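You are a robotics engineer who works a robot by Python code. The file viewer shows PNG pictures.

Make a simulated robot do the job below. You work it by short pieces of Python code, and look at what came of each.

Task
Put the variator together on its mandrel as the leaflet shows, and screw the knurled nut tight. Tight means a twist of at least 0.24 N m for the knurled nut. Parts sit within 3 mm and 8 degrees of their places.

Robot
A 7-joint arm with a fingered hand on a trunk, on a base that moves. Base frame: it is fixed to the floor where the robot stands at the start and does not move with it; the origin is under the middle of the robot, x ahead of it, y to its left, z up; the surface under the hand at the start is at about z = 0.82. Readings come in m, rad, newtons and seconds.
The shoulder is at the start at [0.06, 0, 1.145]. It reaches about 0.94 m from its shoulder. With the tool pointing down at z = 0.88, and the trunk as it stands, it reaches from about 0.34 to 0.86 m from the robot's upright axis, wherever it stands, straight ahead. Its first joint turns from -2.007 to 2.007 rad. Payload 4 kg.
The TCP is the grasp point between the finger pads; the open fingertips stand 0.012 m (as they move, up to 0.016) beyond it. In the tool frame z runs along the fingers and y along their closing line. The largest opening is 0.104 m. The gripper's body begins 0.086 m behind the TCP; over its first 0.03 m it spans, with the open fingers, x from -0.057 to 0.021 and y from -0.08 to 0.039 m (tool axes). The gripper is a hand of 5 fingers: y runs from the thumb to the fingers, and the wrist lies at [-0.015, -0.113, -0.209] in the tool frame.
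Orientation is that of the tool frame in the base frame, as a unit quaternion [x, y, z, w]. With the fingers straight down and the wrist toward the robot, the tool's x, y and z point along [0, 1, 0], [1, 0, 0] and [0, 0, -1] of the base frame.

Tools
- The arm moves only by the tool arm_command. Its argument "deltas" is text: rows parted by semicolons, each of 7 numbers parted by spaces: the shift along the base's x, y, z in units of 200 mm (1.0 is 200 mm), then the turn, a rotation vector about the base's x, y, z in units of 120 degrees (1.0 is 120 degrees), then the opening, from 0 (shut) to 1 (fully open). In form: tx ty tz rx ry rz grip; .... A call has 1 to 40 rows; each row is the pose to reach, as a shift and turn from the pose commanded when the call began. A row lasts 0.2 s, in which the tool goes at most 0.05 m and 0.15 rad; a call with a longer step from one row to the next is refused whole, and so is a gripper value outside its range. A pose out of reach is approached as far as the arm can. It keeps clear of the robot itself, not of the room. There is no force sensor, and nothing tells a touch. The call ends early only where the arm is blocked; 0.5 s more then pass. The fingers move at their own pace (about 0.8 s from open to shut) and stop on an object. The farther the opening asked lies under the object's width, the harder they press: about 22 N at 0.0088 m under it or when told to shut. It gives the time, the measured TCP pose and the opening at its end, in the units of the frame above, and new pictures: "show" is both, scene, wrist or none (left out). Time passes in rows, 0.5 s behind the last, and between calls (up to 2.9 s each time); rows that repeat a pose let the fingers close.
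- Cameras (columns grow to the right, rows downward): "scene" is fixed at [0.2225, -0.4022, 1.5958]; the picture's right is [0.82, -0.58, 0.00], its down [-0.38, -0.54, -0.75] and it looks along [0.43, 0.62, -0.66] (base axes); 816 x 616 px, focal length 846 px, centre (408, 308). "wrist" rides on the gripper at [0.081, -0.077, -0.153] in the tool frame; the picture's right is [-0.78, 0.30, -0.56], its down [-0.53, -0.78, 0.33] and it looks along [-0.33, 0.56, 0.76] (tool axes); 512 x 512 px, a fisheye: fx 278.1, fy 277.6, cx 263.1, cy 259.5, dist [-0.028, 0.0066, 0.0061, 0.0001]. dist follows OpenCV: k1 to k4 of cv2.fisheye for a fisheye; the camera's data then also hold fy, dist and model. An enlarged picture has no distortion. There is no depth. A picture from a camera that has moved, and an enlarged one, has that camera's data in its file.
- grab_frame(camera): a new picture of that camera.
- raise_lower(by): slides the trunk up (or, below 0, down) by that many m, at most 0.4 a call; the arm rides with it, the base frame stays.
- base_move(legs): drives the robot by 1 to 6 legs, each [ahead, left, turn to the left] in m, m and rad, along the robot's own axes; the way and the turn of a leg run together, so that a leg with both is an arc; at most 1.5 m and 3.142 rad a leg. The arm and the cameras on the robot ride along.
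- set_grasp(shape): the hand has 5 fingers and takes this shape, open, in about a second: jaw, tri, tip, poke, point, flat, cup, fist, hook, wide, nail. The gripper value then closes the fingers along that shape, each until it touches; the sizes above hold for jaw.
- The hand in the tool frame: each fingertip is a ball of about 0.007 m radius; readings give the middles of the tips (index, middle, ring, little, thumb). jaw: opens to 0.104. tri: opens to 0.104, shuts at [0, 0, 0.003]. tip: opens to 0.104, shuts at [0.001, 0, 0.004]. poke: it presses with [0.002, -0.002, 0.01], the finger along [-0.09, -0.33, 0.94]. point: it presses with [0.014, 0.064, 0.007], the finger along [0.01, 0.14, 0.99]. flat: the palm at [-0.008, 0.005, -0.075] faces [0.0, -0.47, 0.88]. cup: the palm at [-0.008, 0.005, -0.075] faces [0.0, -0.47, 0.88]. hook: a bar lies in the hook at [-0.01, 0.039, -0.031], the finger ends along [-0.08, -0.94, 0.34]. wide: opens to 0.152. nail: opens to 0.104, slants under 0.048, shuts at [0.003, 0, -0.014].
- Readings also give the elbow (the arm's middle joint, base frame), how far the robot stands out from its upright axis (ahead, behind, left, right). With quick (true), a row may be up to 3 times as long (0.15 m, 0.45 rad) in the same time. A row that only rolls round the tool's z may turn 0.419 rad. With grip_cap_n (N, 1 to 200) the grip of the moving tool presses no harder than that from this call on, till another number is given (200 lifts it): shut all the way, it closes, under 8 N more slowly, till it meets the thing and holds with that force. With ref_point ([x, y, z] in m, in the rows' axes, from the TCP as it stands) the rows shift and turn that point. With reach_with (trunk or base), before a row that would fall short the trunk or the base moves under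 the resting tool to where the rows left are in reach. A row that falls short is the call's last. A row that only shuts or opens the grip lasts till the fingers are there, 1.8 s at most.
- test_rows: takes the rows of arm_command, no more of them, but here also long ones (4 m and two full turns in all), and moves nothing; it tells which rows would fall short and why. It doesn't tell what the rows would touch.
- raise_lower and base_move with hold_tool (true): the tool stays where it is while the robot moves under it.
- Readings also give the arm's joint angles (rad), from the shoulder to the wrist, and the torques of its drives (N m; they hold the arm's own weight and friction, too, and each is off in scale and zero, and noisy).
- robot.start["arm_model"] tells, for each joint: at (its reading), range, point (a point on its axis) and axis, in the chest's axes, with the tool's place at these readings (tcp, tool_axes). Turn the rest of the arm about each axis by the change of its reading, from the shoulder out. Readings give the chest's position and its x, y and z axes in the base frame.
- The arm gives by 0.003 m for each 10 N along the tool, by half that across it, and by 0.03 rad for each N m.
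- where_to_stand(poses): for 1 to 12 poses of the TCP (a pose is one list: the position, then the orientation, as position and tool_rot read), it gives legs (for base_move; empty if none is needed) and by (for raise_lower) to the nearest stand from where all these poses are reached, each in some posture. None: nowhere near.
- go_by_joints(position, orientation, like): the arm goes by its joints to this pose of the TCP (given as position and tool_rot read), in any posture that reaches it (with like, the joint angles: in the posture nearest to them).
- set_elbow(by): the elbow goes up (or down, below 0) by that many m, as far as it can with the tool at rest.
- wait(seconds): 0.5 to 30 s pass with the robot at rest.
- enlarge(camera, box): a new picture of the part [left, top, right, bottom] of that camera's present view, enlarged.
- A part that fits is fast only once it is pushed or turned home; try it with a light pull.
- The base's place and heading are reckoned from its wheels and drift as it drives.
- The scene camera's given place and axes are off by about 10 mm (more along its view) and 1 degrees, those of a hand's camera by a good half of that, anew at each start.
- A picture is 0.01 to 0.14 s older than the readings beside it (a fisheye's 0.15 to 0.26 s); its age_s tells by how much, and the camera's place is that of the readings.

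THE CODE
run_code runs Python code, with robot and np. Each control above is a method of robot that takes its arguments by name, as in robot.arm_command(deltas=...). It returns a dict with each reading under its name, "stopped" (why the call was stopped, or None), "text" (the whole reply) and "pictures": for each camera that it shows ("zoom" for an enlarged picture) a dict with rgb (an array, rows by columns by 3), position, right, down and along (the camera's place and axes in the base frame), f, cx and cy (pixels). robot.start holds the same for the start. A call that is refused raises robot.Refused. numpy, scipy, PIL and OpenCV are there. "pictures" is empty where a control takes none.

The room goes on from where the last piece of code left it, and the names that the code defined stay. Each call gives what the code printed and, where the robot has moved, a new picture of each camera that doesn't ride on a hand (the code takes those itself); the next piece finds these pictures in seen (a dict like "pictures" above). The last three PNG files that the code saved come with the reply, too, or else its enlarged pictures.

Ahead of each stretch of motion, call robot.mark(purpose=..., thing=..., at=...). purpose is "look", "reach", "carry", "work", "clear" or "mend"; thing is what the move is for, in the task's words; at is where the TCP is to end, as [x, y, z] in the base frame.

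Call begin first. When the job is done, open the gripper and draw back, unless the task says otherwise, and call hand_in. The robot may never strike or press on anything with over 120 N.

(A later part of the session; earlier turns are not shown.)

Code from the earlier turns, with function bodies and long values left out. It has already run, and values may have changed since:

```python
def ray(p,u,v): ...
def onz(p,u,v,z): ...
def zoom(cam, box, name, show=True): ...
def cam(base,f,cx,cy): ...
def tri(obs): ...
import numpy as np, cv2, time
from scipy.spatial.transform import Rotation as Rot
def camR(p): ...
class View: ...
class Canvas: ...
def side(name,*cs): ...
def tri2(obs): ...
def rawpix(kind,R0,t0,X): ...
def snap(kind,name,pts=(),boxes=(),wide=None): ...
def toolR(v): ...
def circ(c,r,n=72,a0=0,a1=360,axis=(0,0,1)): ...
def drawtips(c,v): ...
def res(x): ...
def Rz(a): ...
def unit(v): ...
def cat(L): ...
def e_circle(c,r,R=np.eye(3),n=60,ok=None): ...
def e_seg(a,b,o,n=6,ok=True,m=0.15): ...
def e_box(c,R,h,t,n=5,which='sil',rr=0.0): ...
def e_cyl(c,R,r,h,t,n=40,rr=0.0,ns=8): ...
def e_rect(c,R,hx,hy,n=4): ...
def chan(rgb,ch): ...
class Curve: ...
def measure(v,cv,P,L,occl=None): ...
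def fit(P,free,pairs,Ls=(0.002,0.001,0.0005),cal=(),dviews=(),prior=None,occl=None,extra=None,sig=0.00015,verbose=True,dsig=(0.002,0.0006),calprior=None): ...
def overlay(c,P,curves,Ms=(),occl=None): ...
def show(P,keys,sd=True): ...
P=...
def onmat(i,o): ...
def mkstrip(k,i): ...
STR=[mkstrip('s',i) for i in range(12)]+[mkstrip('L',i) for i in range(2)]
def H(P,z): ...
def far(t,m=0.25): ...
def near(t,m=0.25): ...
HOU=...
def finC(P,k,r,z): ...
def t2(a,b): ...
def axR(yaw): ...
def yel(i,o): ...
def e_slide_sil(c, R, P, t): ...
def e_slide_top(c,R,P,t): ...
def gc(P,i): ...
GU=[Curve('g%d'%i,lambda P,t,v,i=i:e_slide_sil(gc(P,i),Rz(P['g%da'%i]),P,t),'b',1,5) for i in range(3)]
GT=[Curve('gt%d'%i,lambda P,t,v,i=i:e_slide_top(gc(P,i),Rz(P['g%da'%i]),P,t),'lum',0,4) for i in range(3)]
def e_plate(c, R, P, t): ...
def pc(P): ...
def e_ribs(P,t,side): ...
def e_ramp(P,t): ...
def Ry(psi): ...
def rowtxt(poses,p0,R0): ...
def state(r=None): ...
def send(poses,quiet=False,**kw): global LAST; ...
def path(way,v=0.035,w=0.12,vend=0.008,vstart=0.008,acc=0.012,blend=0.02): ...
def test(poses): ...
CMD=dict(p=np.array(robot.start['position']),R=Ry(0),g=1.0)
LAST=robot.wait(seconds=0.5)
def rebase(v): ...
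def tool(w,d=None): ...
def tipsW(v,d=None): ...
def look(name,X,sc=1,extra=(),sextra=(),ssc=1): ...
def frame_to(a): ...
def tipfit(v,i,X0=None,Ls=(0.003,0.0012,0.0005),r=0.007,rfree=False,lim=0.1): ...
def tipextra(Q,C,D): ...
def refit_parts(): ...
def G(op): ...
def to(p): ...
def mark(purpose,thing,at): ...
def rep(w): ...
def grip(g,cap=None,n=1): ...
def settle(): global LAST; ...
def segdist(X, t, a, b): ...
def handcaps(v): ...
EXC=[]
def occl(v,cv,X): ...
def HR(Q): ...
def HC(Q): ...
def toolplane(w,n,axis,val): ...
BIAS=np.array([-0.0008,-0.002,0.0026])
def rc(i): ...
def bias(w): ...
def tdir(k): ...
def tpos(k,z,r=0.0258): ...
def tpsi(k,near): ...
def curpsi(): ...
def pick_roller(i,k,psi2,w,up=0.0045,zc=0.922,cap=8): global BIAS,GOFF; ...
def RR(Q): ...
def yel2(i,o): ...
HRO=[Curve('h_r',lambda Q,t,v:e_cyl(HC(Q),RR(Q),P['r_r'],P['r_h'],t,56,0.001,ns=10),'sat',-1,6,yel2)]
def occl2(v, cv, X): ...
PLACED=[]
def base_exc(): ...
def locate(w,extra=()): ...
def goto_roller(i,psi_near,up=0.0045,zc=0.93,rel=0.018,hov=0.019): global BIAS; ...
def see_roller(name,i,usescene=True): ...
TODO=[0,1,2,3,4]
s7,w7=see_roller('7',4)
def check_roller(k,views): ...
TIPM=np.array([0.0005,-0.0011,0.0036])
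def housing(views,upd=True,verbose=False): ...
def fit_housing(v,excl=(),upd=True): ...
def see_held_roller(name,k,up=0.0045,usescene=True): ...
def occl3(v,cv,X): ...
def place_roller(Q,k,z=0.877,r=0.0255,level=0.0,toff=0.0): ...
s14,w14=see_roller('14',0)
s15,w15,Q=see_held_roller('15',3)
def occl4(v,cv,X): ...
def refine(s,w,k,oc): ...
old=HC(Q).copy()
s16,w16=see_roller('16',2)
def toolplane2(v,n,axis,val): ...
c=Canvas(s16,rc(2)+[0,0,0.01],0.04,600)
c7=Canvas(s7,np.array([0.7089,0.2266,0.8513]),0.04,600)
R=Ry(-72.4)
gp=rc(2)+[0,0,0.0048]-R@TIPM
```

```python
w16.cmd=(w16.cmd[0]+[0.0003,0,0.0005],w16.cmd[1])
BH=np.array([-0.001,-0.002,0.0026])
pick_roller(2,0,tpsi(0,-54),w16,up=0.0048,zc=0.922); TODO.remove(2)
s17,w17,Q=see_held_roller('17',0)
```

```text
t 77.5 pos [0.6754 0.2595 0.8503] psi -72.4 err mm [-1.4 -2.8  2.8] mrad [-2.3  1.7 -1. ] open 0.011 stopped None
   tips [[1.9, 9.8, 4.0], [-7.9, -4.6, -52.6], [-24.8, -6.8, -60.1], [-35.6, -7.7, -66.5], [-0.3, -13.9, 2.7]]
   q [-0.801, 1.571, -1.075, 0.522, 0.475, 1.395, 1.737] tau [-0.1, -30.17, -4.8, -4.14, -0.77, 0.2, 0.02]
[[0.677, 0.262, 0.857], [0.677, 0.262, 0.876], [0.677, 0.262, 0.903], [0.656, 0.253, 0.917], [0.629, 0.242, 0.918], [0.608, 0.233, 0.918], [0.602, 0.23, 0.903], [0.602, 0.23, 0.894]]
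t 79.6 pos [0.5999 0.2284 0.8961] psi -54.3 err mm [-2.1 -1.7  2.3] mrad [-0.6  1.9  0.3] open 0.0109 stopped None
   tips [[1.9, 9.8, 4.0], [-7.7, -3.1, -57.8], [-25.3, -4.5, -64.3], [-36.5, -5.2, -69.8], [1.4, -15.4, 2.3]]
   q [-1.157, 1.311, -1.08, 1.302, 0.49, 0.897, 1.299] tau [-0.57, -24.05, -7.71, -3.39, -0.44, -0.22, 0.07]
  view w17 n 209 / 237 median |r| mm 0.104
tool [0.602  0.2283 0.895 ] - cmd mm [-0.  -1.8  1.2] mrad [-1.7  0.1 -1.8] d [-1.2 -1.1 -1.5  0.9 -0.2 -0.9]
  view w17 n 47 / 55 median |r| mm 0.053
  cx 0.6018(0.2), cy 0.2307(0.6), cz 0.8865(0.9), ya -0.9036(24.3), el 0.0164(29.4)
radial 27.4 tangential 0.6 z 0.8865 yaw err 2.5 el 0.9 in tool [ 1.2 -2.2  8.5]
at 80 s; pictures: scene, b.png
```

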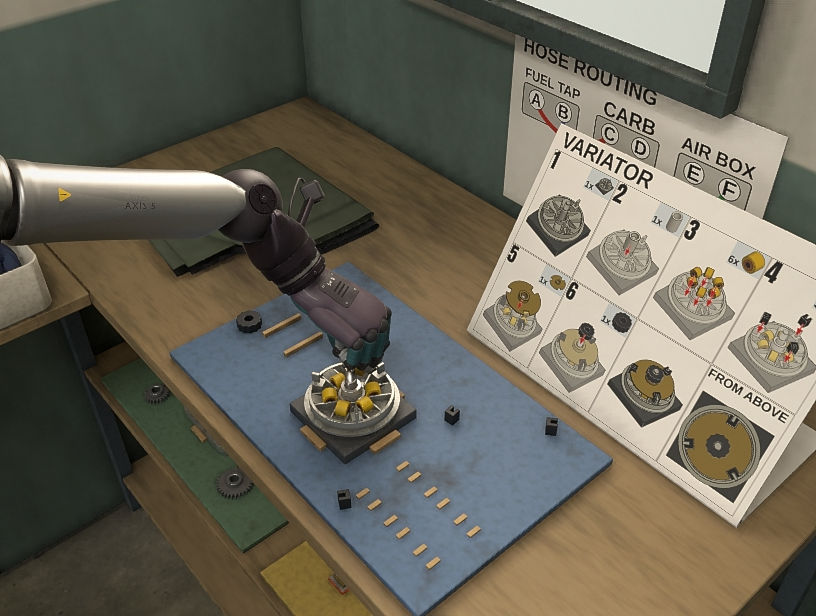

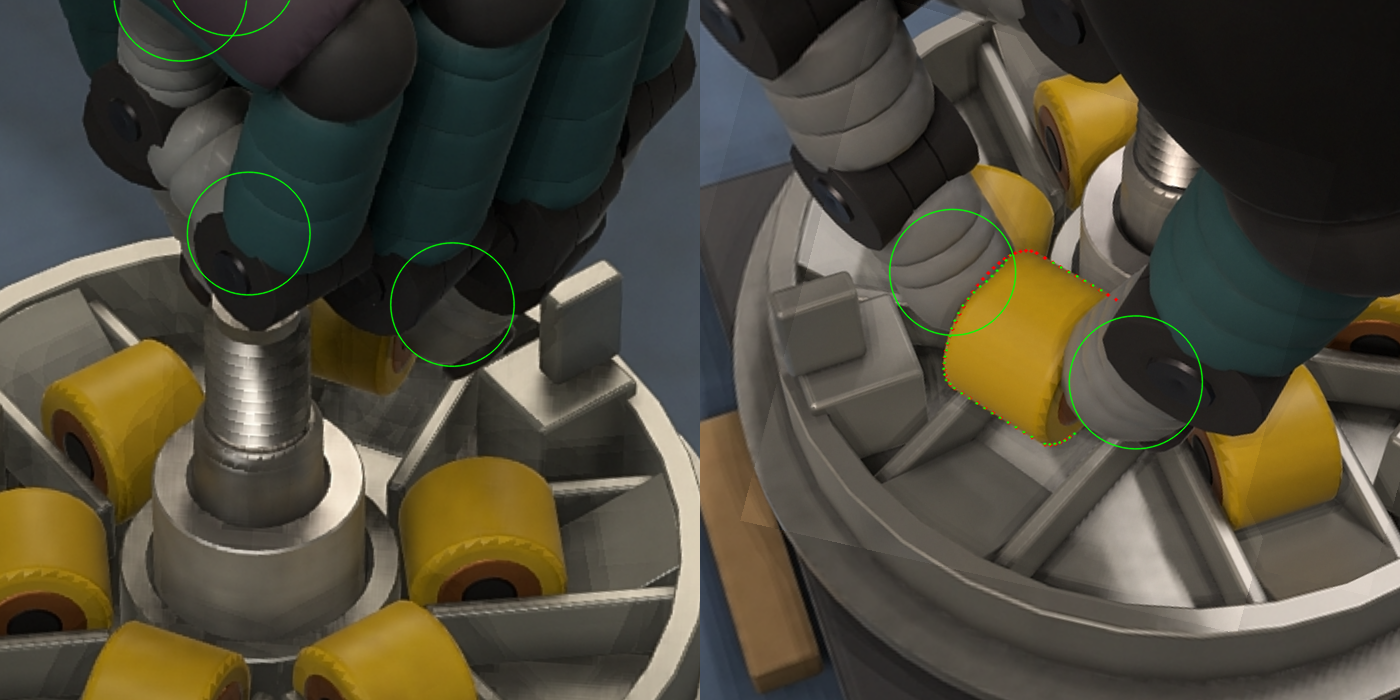

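```python
old=HC(Q).copy(); refine(s17,w17,0,occl4); assert np.linalg.norm(HC(Q)-old)<0.002
W_=w17; place_roller(Q,0,z=0.8768,r=0.0252); PLACED.append(tpos(0,0.8703))
TIPG=np.array([0.0008,-0.0015,0.0034])
def gtop(i): return gc(P,i)+[0,0,P['g_h']/2]
def gpsi(i,near):
    a=np.degrees(P['g%da'%i])+90; return a+180*np.round((near-a)/180)
def goto_slide(i,psi_near,zc=0.93,rel=0.018,hov=0.018,thing='roller',down=0.0055):
    global BIAS
    mark('clear',thing,CMD['p']+BIAS+[0,0,0.04]); grip(G(rel))
    R=Ry(gpsi(i,psi_near)); gp=gtop(i)-[0,0,down]-R@TIPG
    mark('reach','slide',gp); p0=CMD['p'].copy(); BIAS=BH.copy()
    rows=path([(p0+[0,0,0.014],CMD['R'],G(rel)),([p0[0],p0[1],zc-BIAS[2]],CMD['R'],G(0.025)),(to([gp[0],gp[1],zc-0.012]),R,G(0.025)),(to(gp+[0,0,hov]),R,G(0.025))],blend=0.016,vstart=0.006,acc=0.01,vend=0.005)
    print([np.round(r[0],3).tolist() for r in rows]); send(rows); settle()
def see_slide(name,i):
    X=gtop(i)
    s,w=look(name,X,extra=[list(H(P,0.87))+[1.6]],sextra=[H(P,0.87)])
    EXC[:]=base_exc()
    Ms=fit(P,[],[(w,c) for c in HOU+STR+[GU[j] for j in GTODO]],Ls=(0.003,0.0015,0.0006),dviews=[w],dsig=(0.002,0.0015),occl=occl); rep(w)
    fr=['g%d%s'%(i,k) for k in 'xya']; show(P,fr,False); M2=fit(P,fr,[(v,c) for v in (s,w) for c in (GU[i],GT[i])],Ls=(0.001,0.0005),occl=occl); show(P,fr)
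    side('b.png',*[overlay(drawtips(Canvas(v,X,0.04,600,gamma=0.8),v),P,[GU[i],GT[i]],M2,occl) for v in (s,w)])
    side('a.png',*[Canvas(v,H(P,0.875),0.055,600) for v in (s,w)])
    return s,w
GTODO=[0,1,2]
goto_slide(0,-77,zc=0.93)
s18,w18=see_slide('18',0)
fit_housing(s18,upd=False)
for k in range(6): check_roller(k,(s18,))
```

```text
view s17 n 16 / 34 median |r| mm 0.031
  view w17 n 47 / 55 median |r| mm 0.049
  cx 0.6018(0.1), cy 0.2309(0.1), cz 0.8867(0.1), ya -0.9061(19.1), el 0.0225(17.6)
radial 27.5 tangential 0.7 z 0.8867 yaw err 2.4 el 1.3 in tool [ 1.3 -2.3  8.3]
t 81.0 pos [0.5993 0.2264 0.8867] psi -56.5 err mm [-1.1 -1.8  2.8] mrad [0.  0.  1.6] open 0.0109 stopped None
   tips [[1.9, 9.8, 4.0], [-7.7, -3.1, -57.8], [-25.3, -4.5, -64.3], [-36.5, -5.2, -69.8], [1.4, -15.4, 2.3]]
   q [-1.15, 1.335, -1.079, 1.286, 0.496, 0.92, 1.34] tau [0.5, -24.29, -7.5, -3.93, -0.52, -0.1, 0.12]
t 82.2 pos [0.5996 0.2268 0.8868] psi -56.5 err mm [-0.8 -1.4  2.9] mrad [0.  0.  1.6] open 0.0188 stopped None
   tips [[1.0, 15.1, 4.1], [-7.9, -4.3, -53.1], [-25.3, -6.5, -61.2], [-35.9, -6.9, -66.4], [-0.8, -17.3, 1.5]]
   q [-1.15, 1.335, -1.079, 1.285, 0.496, 0.92, 1.34] tau [0.47, -24.19, -8.29, -2.51, -0.72, 0.14, 0.05]
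[[0.6, 0.228, 0.894], [0.6, 0.228, 0.911], [0.611, 0.215, 0.926], [0.631, 0.19, 0.922], [0.651, 0.166, 0.919], [0.67, 0.142, 0.912], [0.673, 0.138, 0.888], [0.673, 0.138, 0.871], [0.673, 0.138, 0.863]]
t 84.5 pos [0.6719 0.1346 0.8651] psi -77.4 err mm [-1.1 -3.9  2.4] mrad [-2.4  3.7 -5.7] open 0.0276 stopped None
   tips [[-0.3, 20.5, 4.8], [-8.8, -4.7, -48.2], [-24.1, -6.9, -55.3], [-36.9, -9.2, -62.2], [-0.2, -20.2, 2.3]]
   q [-0.822, 1.471, -1.114, 0.941, 0.527, 1.178, 1.55] tau [-0.64, -26.29, -6.93, -2.89, -0.57, 0.02, 0.08]
  view w18 n 255 / 357 median |r| mm 0.076
tool [0.6725 0.1362 0.8653] - cmd mm [-0.5 -2.3  2.6] mrad [-1.3  2.7 -4.7] d [ 0.1 -0.6 -0.   0.5 -0.9  0.6]
  g0x 0.6725, g0y 0.1381, g0a 0.2262
  view s18 n 23 / 23 median |r| mm 0.023
  view w18 n 51 / 51 median |r| mm 0.023
  g0x 0.6724(0.1), g0y 0.1381(0.1), g0a 0.2255(16.6)
  view s18 n 527 / 570 median |r| mm 0.066
housing s18 [0.57985 0.21421 0.1003 ] shift mm/mrad [ 0.01 -0.01  0.31]
track 0 radial 26.2 tangential -0.2 z 0.8704 yaw err 0.6 el 0.5 n [25]
track 1 radial 26.0 tangential -0.2 z 0.8706 yaw err -0.3 el -0.7 n [33]
track 2 radial 26.0 tangential 0.1 z 0.8706 yaw err -1.9 el -2.4 n [51]
track 3 radial 25.3 tangential -0.4 z 0.8704 yaw err 1.8 el -0.1 n [40]
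track 4 radial 25.1 tangential -0.5 z 0.8705 yaw err -2.5 el -0.4 n [36]
track 5 radial 25.4 tangential -0.2 z 0.8708 yaw err -1.3 el -0.6 n [51]
at 85 s; pictures: scene, b.png, a.png
```

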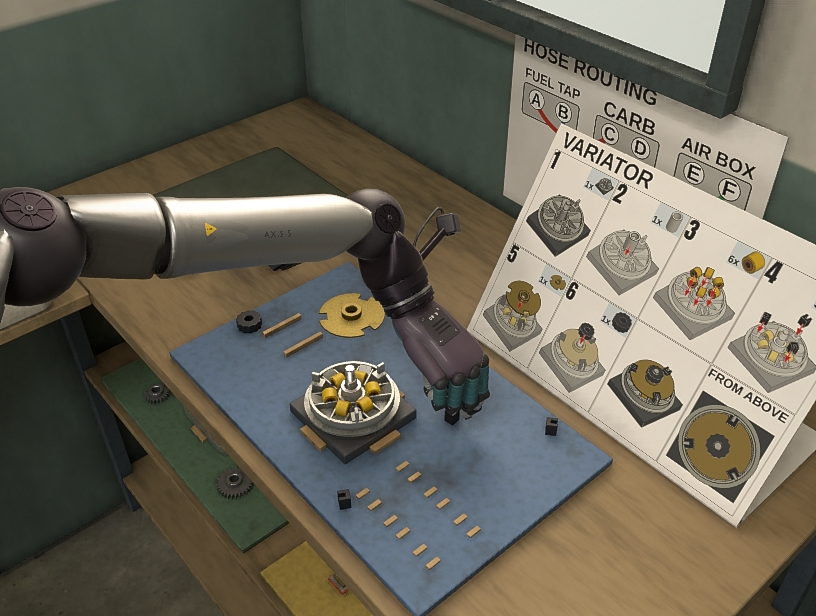

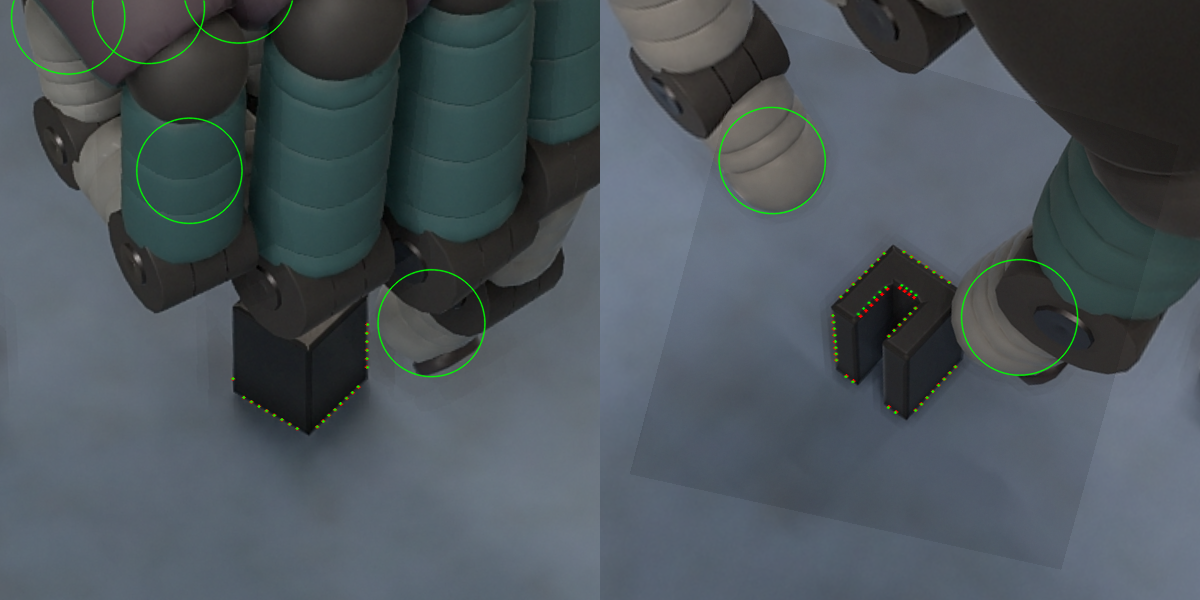

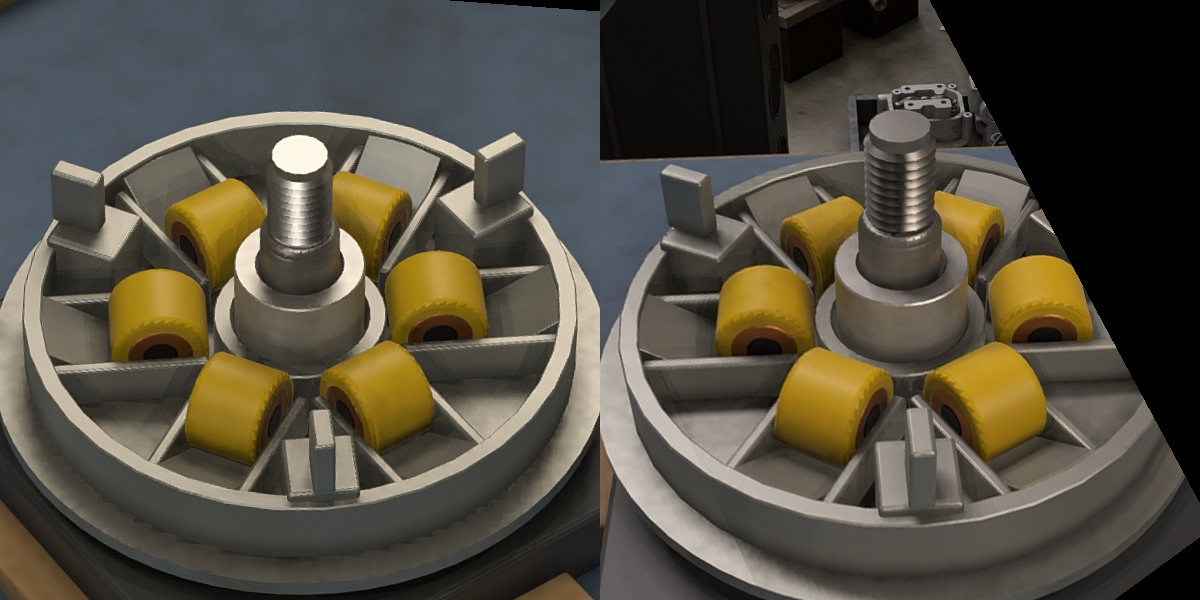

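```python
def fang(k): return P['hyaw']+k*2*np.pi/3
def pick_slide(i,k,w,zc=0.925,cap=8,down=0.0055,rr=0.0408):
    global BIAS
    BIAS=bias(w); psi=gpsi(i,curpsi()); R=Ry(psi); gp=gtop(i)-[0,0,down]-R@TIPG; mark('reach','slide',gp)
    send(path([(to(gp),R,CMD['g'])],vend=0.004,vstart=0.006,acc=0.008)+[(to(gp),R,CMD['g'])],quiet=True)
    r=grip(0.0,cap); assert 0.005<r['opening']<0.017,r['opening']
    dpsi=(np.degrees(fang(k)-P['g%da'%i])+180)%360-180; R2=Ry(psi+dpsi-2.0); BIAS=BH.copy()
    tg=finC(P,k,rr,P['fin_z']+0.004+P['g_h']-down)-R2@TIPG; mark('carry','slide',tg-[0,0,0.017]); p0=CMD['p']
    rows=path([([p0[0],p0[1],zc-BIAS[2]-0.004],R,0),(to([tg[0],tg[1],zc]),R2,0),(to(tg),R2,0)],blend=0.014,vend=0.004,vstart=0.006,acc=0.01)
    print([np.round(r[0],3).tolist() for r in rows]); send(rows); settle()
def GR(Q): return Rz(Q['ya'])@Rot.from_rotvec([Q['ta'],Q['tb'],0]).as_matrix()
def e_slide_all(c,R,t):
    # outer edges (outline and creases) of the U block
    a,b,sw,sx,h=P['g_hl'],P['g_hw'],P['g_sw'],P['g_sx'],P['g_h']/2; W=lambda x,y,z:c+R@np.array([x,y,z]); tl=R.T@(t-c); L=[]
    for s in (-1,1):   # slot mouth edges
        ok=tl[0]>a
        L.append(e_seg(W(a,s*sw,-h),W(a,s*sw,h),-s*R[:,1],10,ok))
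    return cat(L)
HGU=[Curve('h_g',lambda Q,t,v:e_slide_sil(HC(Q),GR(Q),P,t),'lum',1,3),Curve('h_gt',lambda Q,t,v:e_slide_top(HC(Q),GR(Q),P,t),'lum',0,2)]
def occl5(v,cv,X):
    t=v.pose()[1]; m=np.zeros(len(X),bool); w=v if v.kind=='wrist' else v.w
    for j,(a,b,r) in enumerate(handcaps(v)):
        if j in (0,2):
            s=np.linspace(0,1,12)[:,None]; Qc=a+(b-a)*s; D=X-t; Ln=np.linalg.norm(D,axis=1); D=D/Ln[:,None]
            al=(Qc-t)@D.T; dist=np.sqrt(np.maximum(((Qc-t)**2).sum(1)[:,None]-al**2,0)); rr=r-0.0008
            m|=((dist<rr)&(al-np.sqrt(np.maximum(rr*rr-dist**2,0))<Ln[None,:]-0.0005)).any(0)
        else: m|=segdist(X,t,a,b)<r-0.001
    return m
def slide_report(Q,k):
    F=Rz(fang(k)); c=HC(Q); R=GR(Q); bot=c-R[:,2]*P['g_h']/2
    print('centre r/t',((F.T@(c-H(P,0)))[:2]*1e3).round(2),'bottom r/t',((F.T@(bot-H(P,0)))[:2]*1e3).round(2),'bottom z %.4f (over fin %.1f, over post %.1f)'%(bot[2],(bot[2]-P['fin_z'])*1e3,(bot[2]-P['post_z'])*1e3),'yaw err %.1f roll %.1f pitch %.1f'%((np.degrees(Q['ya']-fang(k))+180)%360-180,np.degrees(Q['ta']),np.degrees(Q['tb'])))
def fit_slide(s,w,Q,k,Ls=(0.002,0.001,0.0005),views=None,oc=None):
    oc=oc or occl5
    M2=fit(Q,list(Q),[(v,cv) for v in (views or (s,w)) for cv in HGU],Ls=Ls,occl=oc,prior=dict(cx=(None,.002),cy=(None,.002),cz=(None,.002),ya=(None,.1),ta=(None,.1),tb=(None,.1))); show(Q,list(Q)); slide_report(Q,k)
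    p,R=tool(w); print('in tool',(R.T@(HC(Q)-p)*1e3).round(1))
    side('b.png',*[overlay(Canvas(v,HC(Q)-[0,0,0.006],0.024,750,gamma=0.65),Q,HGU,M2,oc) for v in (s,w)]); return M2
def see_held_slide(name,k,Q=None,prev=None):
    X=np.array(LAST['position'])-[0,0,0.009]
    s,w=look(name,X,sc=0.8,extra=[list(H(P,0.87))+[2.0],H(P,0.87),finC(P,k,0.042,0.878)],sextra=[H(P,0.87)])
    locate(w,[(X,X,0.014)]+[(finC(P,j,0.042,0.88),finC(P,j,0.042,0.888),0.0115) for j in GPL]); p,R=tool(w)
    if Q is None:
        c=p+R@(TIPG+[0,0,0.003]); Q=dict(cx=c[0],cy=c[1],cz=c[2],ya=fang(k),ta=0.,tb=0.)
    else:
        p0,R0=tool(prev); D=R@R0.T; c=p+D@(HC(Q)-p0); Rn=D@GR(Q); ya=np.arctan2(Rn[1,0],Rn[0,0]); rv=Rot.from_matrix(Rz(-ya)@Rn).as_rotvec()
        Q=dict(cx=c[0],cy=c[1],cz=c[2],ya=ya,ta=rv[0],tb=rv[1]); print('by the hand:',end=' '); slide_report(Q,k)
    fit_slide(s,w,Q,k); return s,w,Q
GPL=[]
pick_slide(0,0,w18); GTODO.remove(0)
s19,w19,Q=see_held_slide('19',0)
```

```text
t 87.5 pos [0.6712 0.1365 0.8458] psi -77.4 err mm [-1.3 -2.3  1. ] mrad [-0.5  4.  -5.1] open 0.0107 stopped None
   tips [[1.8, 9.5, 3.7], [-8.7, -2.6, -50.4], [-23.7, -6.2, -58.3], [-35.8, -8.1, -64.4], [-0.2, -13.7, 3.3]]
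   q [-0.817, 1.501, -1.101, 0.927, 0.531, 1.159, 1.569] tau [0.06, -26.79, -6.92, -3.16, -0.73, 0.07, 0.08]
[[0.672, 0.139, 0.855], [0.672, 0.139, 0.874], [0.672, 0.139, 0.902], [0.66, 0.158, 0.919], [0.642, 0.185, 0.921], [0.628, 0.207, 0.922], [0.621, 0.219, 0.914], [0.621, 0.219, 0.905]]
t 89.5 pos [0.6191 0.2183 0.9089] psi -86.2 err mm [-1.6 -0.4  3.6] mrad [1.9 4.1 1. ] open 0.0098 stopped None
   tips [[1.8, 9.5, 3.7], [-9.1, -2.0, -58.6], [-24.7, -4.8, -65.3], [-37.3, -5.2, -71.0], [-0.2, -13.7, 3.3]]
   q [-0.958, 1.412, -1.138, 0.908, 0.522, 1.429, 1.763] tau [0.2, -27.25, -6.45, -3.79, -0.66, 0.19, 0.02]
  view w19 n 184 / 205 median |r| mm 0.103
tool [0.6209 0.2171 0.9089] - cmd mm [ 0.1 -1.6  3.6] mrad [1.4 2.3 0.6] d [-0.8 -2.1  1.2  0.8  0.2 -0.3]
  view s19 n 11 / 11 median |r| mm 0.098
  view w19 n 46 / 47 median |r| mm 0.047
  cx 0.6217(0.1), cy 0.2188(0.1), cz 0.9030(0.2), ya 0.1138(19.2), ta 0.0140(14.2), tb -0.0141(19.0)
centre r/t [42.14  0.39] bottom r/t [42.26  0.51] bottom z 0.8945 (over fin 5.6, over post 18.5) yaw err 0.8 roll 0.8 pitch -0.8
in tool [ 1.  -1.6  5.9]
at 90 s; pictures: scene, b.png
```

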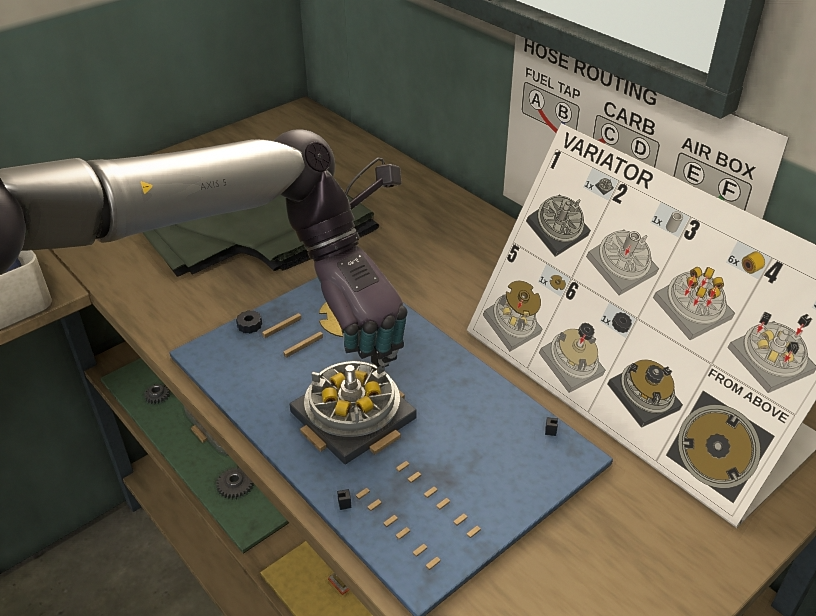

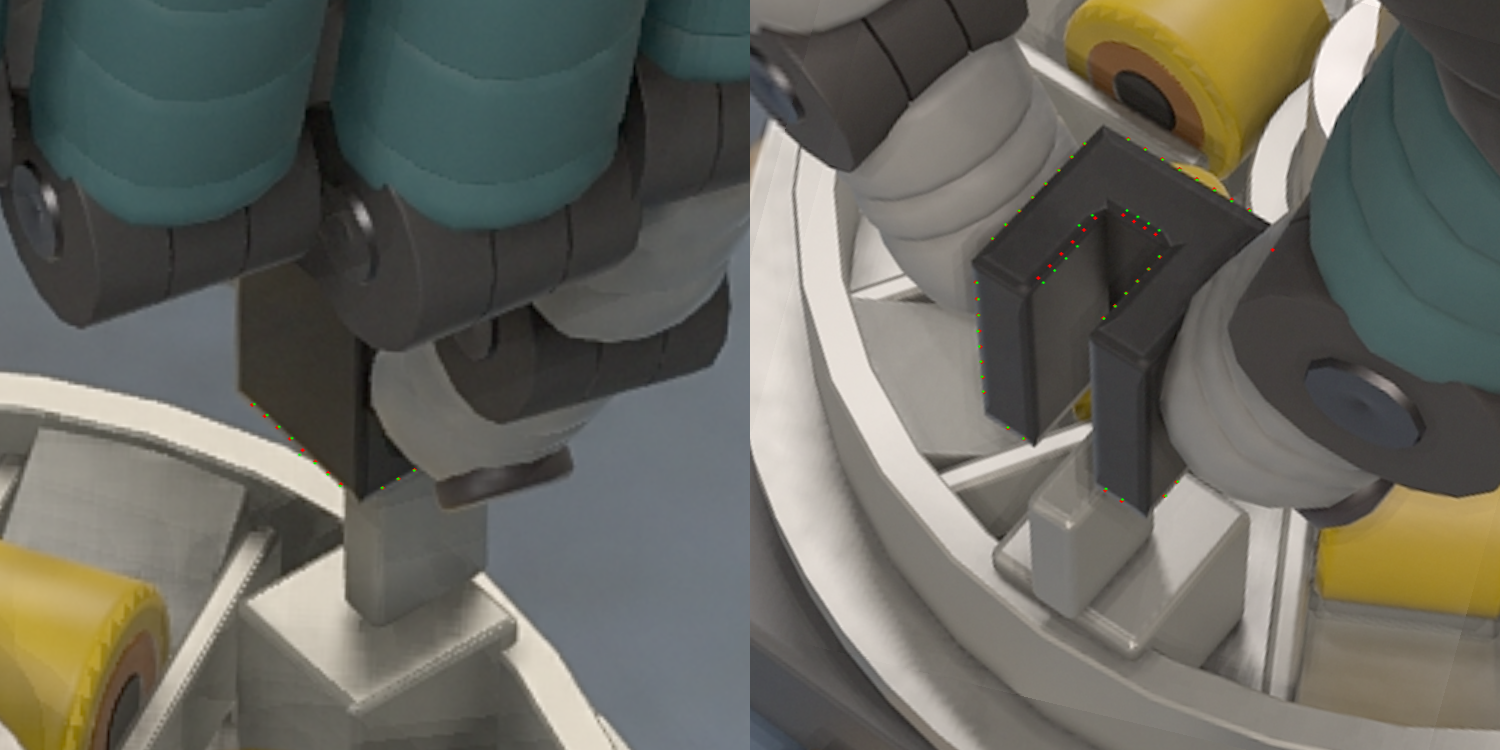

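```python
def move_slide(Q,w,k,r,zb,t=0.0,level=0.0,n=2,dyaw=True,first=0.0,purpose='carry'):
    c=HC(Q); R=GR(Q); bot=c-R[:,2]*P['g_h']/2; tcp=tool(w)[0]
    dy=(fang(k)-Q['ya']+np.pi)%(2*np.pi)-np.pi if dyaw else 0
    D=Rz(Q['ya']+dy)@Rot.from_rotvec([Q['ta']*(1-level),Q['tb']*(1-level),0]).as_matrix()@R.T
    goal=H(P,zb)+Rz(fang(k))@np.array([r,t,0]); d=goal+D@(tcp-bot)-tcp; p0=CMD['p'].copy(); R0=CMD['R'].copy()
    mark(purpose,'slide',tcp+d); print('shift mm',(d*1e3).round(2))
    fr=np.arange(1,n+1)/n
    send([(p0+[d[0],d[1],d[2]*f],D@R0,0) for f in fr]); settle()
move_slide(Q,w19,0,0.0411,P['fin_z']+0.0015,n=1)
s20,w20,Q=see_held_slide('20',0,Q,w19)
```

```text
shift mm [-1.13 -0.61 -4.06]
t 90.6 pos [0.6179 0.2161 0.9031] psi -86.9 err mm [-1.7 -2.   1.9] mrad [-2.1  3.9  2.7] open 0.0094 stopped None
   tips [[1.1, 10.2, 3.2], [-9.1, -2.0, -58.6], [-24.8, -3.6, -65.5], [-37.3, -5.2, -71.0], [0.0, -13.2, 3.7]]
   q [-0.958, 1.419, -1.136, 0.909, 0.524, 1.426, 1.775] tau [0.59, -26.88, -6.7, -3.59, -0.61, 0.4, 0.02]
  view w20 n 178 / 204 median |r| mm 0.098
tool [0.6196 0.216  0.9038] - cmd mm [-0.  -2.2  2.6] mrad [-0.3  2.2  3.1] d [ 0.1 -2.4  2.   1.2  0.3 -0. ]
by the hand: centre r/t [40.76 -0.63] bottom r/t [40.88 -0.52] bottom z 0.8895 (over fin 0.5, over post 13.4) yaw err 0.1 roll 0.7 pitch -0.8
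  view s20 n 10 / 10 median |r| mm 0.034
  view w20 n 46 / 47 median |r| mm 0.072
  cx 0.6207(0.1), cy 0.2174(0.1), cz 0.8980(0.2), ya 0.0894(20.1), ta 0.0140(17.4), tb -0.0205(19.8)
centre r/t [40.97 -0.86] bottom r/t [41.14 -0.75] bottom z 0.8895 (over fin 0.5, over post 13.5) yaw err -0.6 roll 0.8 pitch -1.2
in tool [ 1.2 -1.4  5.8]
at 91 s; pictures: scene, b.png
```

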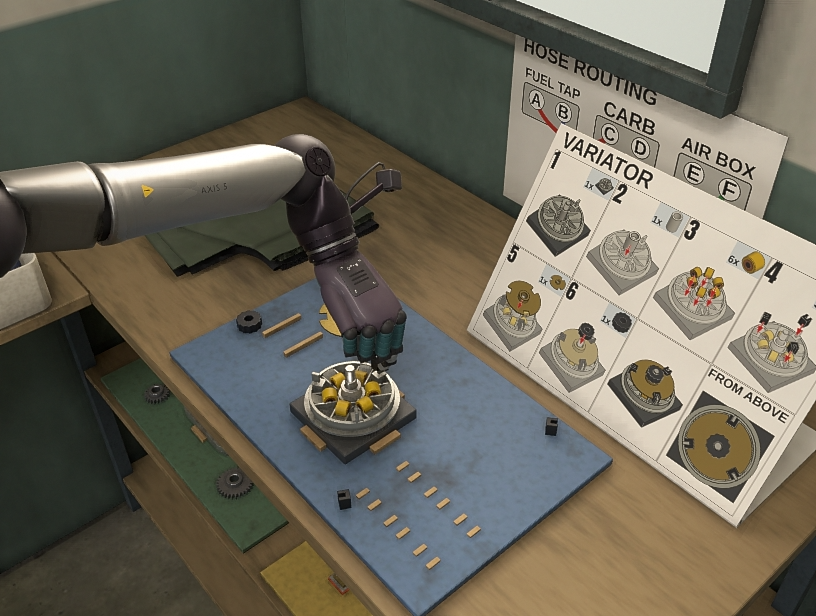

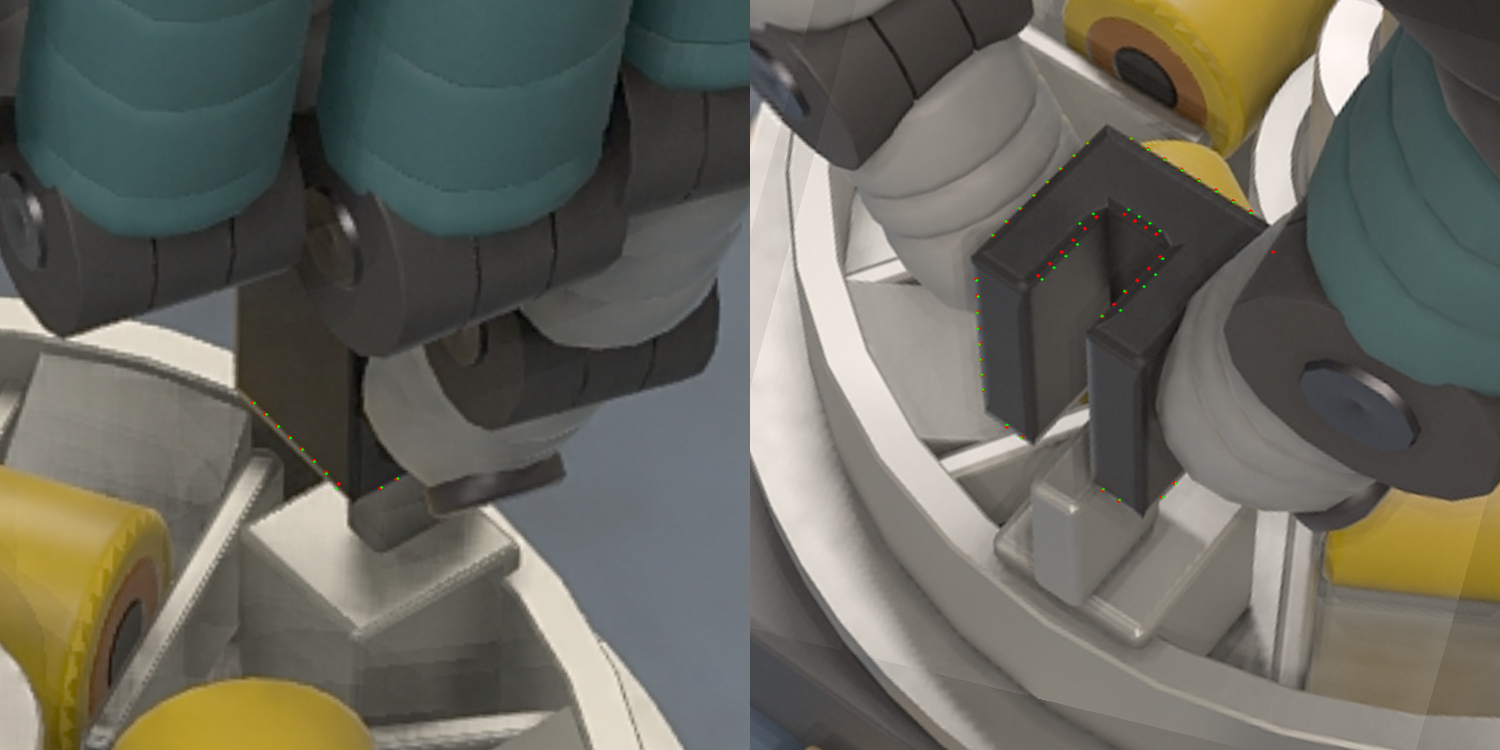

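```python
def engage(Q,w,k,r,depth=0.004,t=0.0,gain=1.0):
    c=HC(Q); R=GR(Q); bot=c-R[:,2]*P['g_h']/2; tcp=tool(w)[0]
    goal=H(P,P['fin_z']-depth)+Rz(fang(k))@np.array([r,t,0]); d=goal-bot; d[:2]*=gain; p0=CMD['p'].copy(); R0=CMD['R'].copy()
    mark('carry','slide',tcp+d); print('shift mm',(d*1e3).round(2))
    send([(p0+[d[0],d[1],d[2]*f],R0,0) for f in (0.0,0.3,0.65,1.0)]); settle()
engage(Q,w20,0,0.0411)
s21,w21,Q=see_held_slide('21',0,Q,w20)
```

```text
shift mm [-0.12  0.74 -4.55]
t 92.0 pos [0.6182 0.2165 0.9029] psi -87.0 err mm [-1.3 -2.4  6.2] mrad [-2.1  3.9  0.7] open 0.0094 stopped None
   tips [[1.1, 10.2, 3.2], [-9.1, -2.0, -58.6], [-24.8, -3.6, -65.5], [-37.3, -5.2, -71.0], [0.0, -13.2, 3.7]]
   q [-0.955, 1.422, -1.134, 0.904, 0.524, 1.428, 1.778] tau [0.37, -23.01, -3.89, -3.49, 0.06, 0.0, 0.07]
  view w21 n 175 / 197 median |r| mm 0.103
tool [0.6198 0.2161 0.9027] - cmd mm [ 0.3 -2.7  6.1] mrad [-0.7  0.1  3. ] d [ 0.8 -2.5  1.2  0.4 -0.3  0.7]
by the hand: centre r/t [41.18 -0.72] bottom r/t [41.38 -0.61] bottom z 0.8884 (over fin -0.6, over post 12.4) yaw err -0.6 roll 0.8 pitch -1.3
  view s21 n 9 / 9 median |r| mm 0.074
  view w21 n 44 / 47 median |r| mm 0.075
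  cx 0.6208(0.1), cy 0.2175(0.1), cz 0.8979(0.2), ya 0.1083(20.6), ta 0.0014(18.0), tb -0.0049(19.2)
centre r/t [41.04 -0.82] bottom r/t [41.09 -0.81] bottom z 0.8894 (over fin 0.5, over post 13.4) yaw err 0.5 roll 0.1 pitch -0.3
in tool [ 1.1 -1.3  4.8]
at 93 s; pictures: scene, b.png
```

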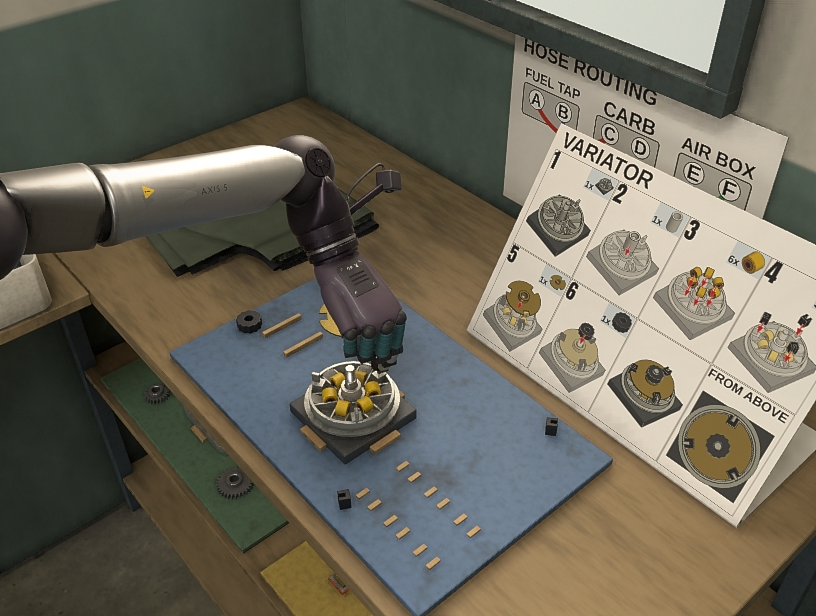

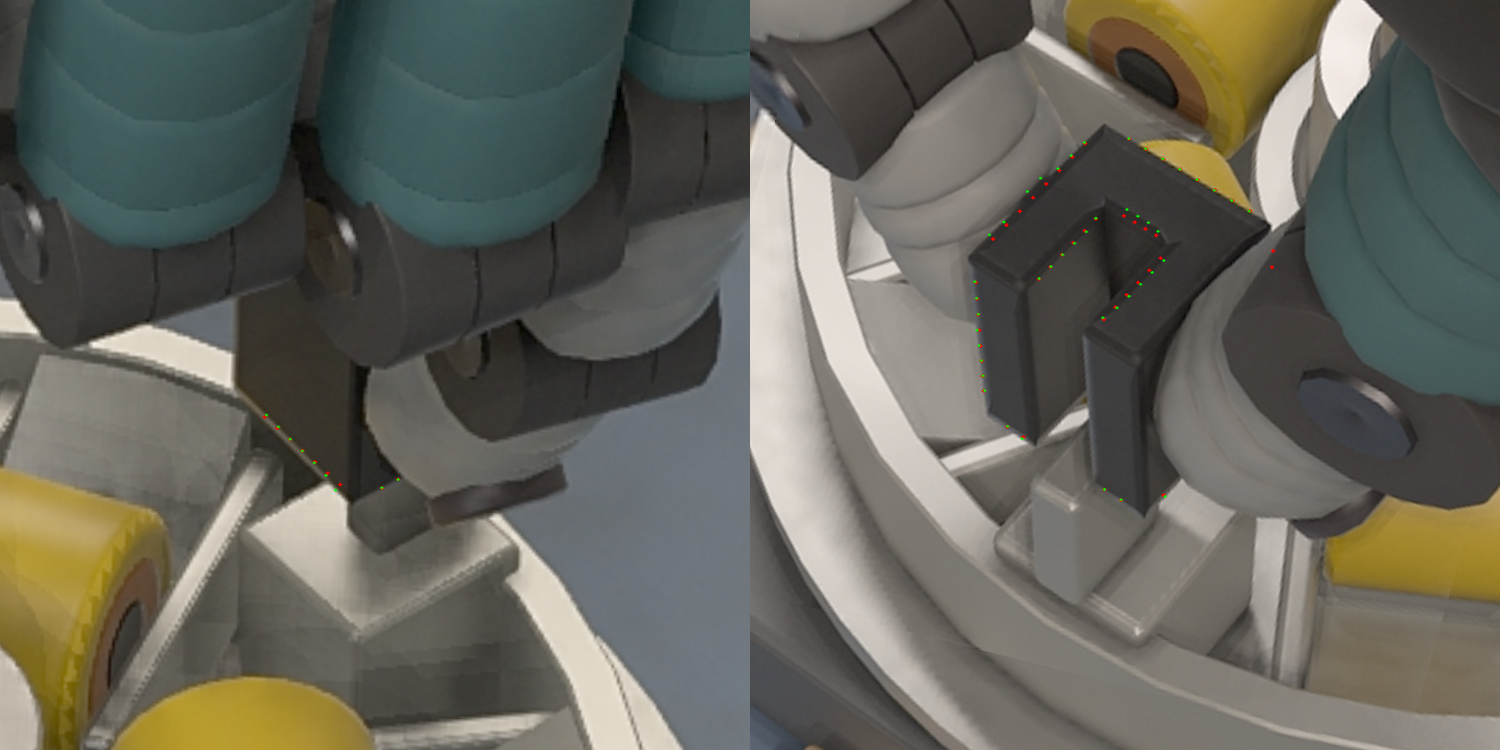

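```python
P['fin_top']=0.8894
F=Rz(fang(0)); p0=CMD['p'].copy(); R0=CMD['R'].copy()
mark('mend','slide',tool(w21)[0]+F[:,1]*0.0008-[0,0,0.001])
send([(p0+[0,0,0.0036],R0,0),(p0+F[:,1]*0.0004+[0,0,0.0036],R0,0),(p0+F[:,1]*0.0007+[0,0,0.003],R0,0)]); settle()
s22,w22,Q=see_held_slide('22',0,Q,w21)
```

```text
t 93.4 pos [0.6188 0.2171 0.9023] psi -87.0 err mm [-0.6 -2.5  2.6] mrad [-0.2  6.   0.7] open 0.0093 stopped None
   tips [[1.1, 10.2, 3.2], [-9.1, -2.0, -58.6], [-24.8, -3.6, -65.5], [-37.3, -5.2, -71.0], [1.2, -13.4, 3.1]]
   q [-0.956, 1.422, -1.133, 0.904, 0.524, 1.429, 1.778] tau [-0.75, -27.3, -6.47, -3.49, -0.6, 0.21, 0.12]
  view w22 n 173 / 197 median |r| mm 0.102
tool [0.6191 0.2174 0.9023] - cmd mm [-0.3 -2.2  2.6] mrad [-0.6  1.1  2.5] d [ 1.  -2.5  1.7  0.3 -0.2 -0.1]
by the hand: centre r/t [40.54  0.5 ] bottom r/t [40.57  0.51] bottom z 0.8889 (over fin -0.0, over post 12.9) yaw err 0.4 roll 0.1 pitch -0.2
  view s22 n 10 / 10 median |r| mm 0.022
  view w22 n 45 / 46 median |r| mm 0.066
  cx 0.6203(0.1), cy 0.2186(0.1), cz 0.8964(0.2), ya 0.0806(21.1), ta 0.0064(17.1), tb -0.0236(20.2)
centre r/t [40.67  0.29] bottom r/t [40.87  0.34] bottom z 0.8879 (over fin -1.1, over post 11.8) yaw err -1.1 roll 0.4 pitch -1.4
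in tool [ 1.2 -1.1  5.9]
at 94 s; pictures: scene, b.png
```

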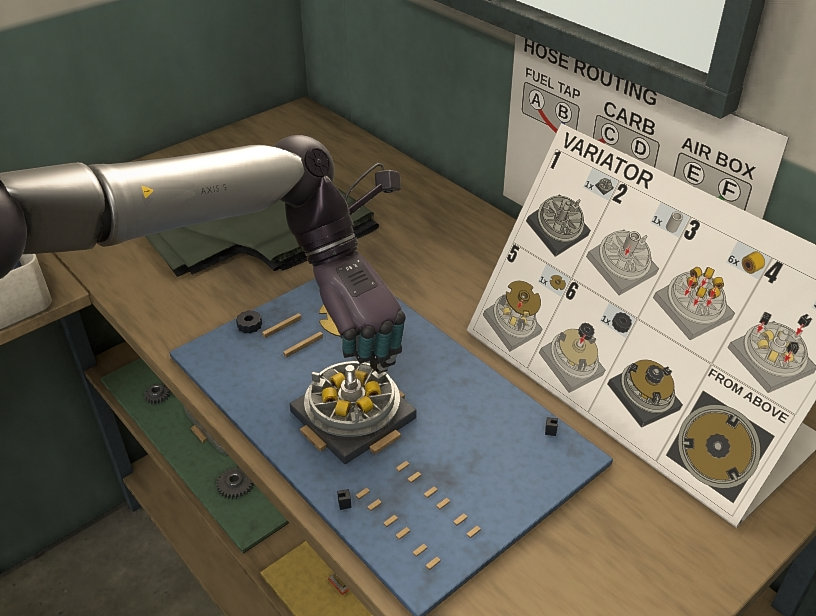

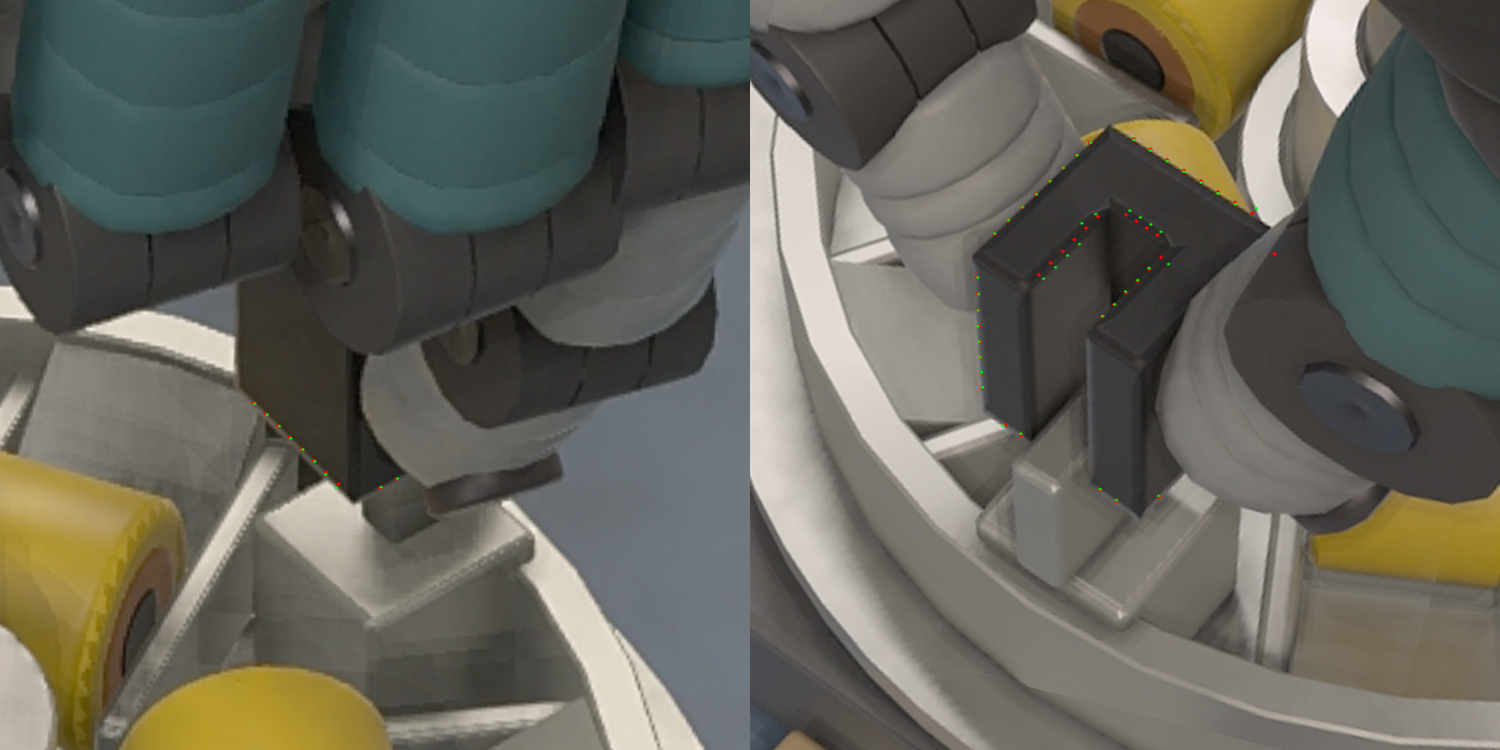

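```python
def seat_slide(Q,w,k,r=0.0421,zb=0.8762,t=0.0):
    c=HC(Q); R=GR(Q); tcp=tool(w)[0]; F=Rz(fang(k)); loc=F.T@(c-H(P,0)); bot=c-R[:,2]*P['g_h']/2
    dr=r-loc[0]; dt=t-loc[1]; dz=zb-bot[2]; p0=CMD['p'].copy(); R0=CMD['R'].copy()
    mark('carry','slide',tcp+F@np.array([dr,dt,dz])); print('shift r t z',dr,dt,dz)
    send([(p0+F@np.array([dr*a,dt*min(1,2*b),dz*b]),R0,0) for a,b in ((0,0.22),(0.2,0.52),(0.6,0.82),(1,1))]); settle()
seat_slide(Q,w22,0)
s23,w23,Q=see_held_slide('23',0,Q,w22)
```

```text
shift r t z 0.001427850124993954 -0.0002924045041056325 -0.011681492813149452
t 95.0 pos [0.6198 0.2173 0.8907] psi -86.9 err mm [-1.1 -2.1  2.7] mrad [-2.1  3.9  2.7] open 0.0093 stopped None
   tips [[1.1, 10.2, 3.2], [-9.1, -2.0, -58.6], [-24.8, -3.6, -65.5], [-37.3, -5.2, -71.0], [1.2, -13.4, 3.1]]
   q [-0.949, 1.44, -1.124, 0.895, 0.527, 1.417, 1.789] tau [0.63, -25.87, -6.03, -3.44, -0.62, 0.19, 0.07]
  view w23 n 103 / 125 median |r| mm 0.114
tool [0.6206 0.2169 0.8908] - cmd mm [-0.2 -2.5  2.8] mrad [-0.3  3.8  3.5] d [ 0.2 -1.5  1.1  0.3  0.2  0.6]
by the hand: centre r/t [42.1  -0.33] bottom r/t [42.28 -0.27] bottom z 0.8764 (over fin -12.5, over post 0.4) yaw err -1.1 roll 0.4 pitch -1.2
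  view s23 n 9 / 9 median |r| mm 0.02
  view w23 n 45 / 46 median |r| mm 0.053
  cx 0.6215(0.1), cy 0.2182(0.1), cz 0.8850(0.2), ya 0.0751(19.1), ta 0.0103(17.6), tb -0.0136(18.3)
centre r/t [41.86 -0.16] bottom r/t [41.97 -0.07] bottom z 0.8765 (over fin -12.4, over post 0.5) yaw err -1.4 roll 0.6 pitch -0.8
in tool [ 0.9 -1.3  5.8]
at 96 s; pictures: scene, b.png
```

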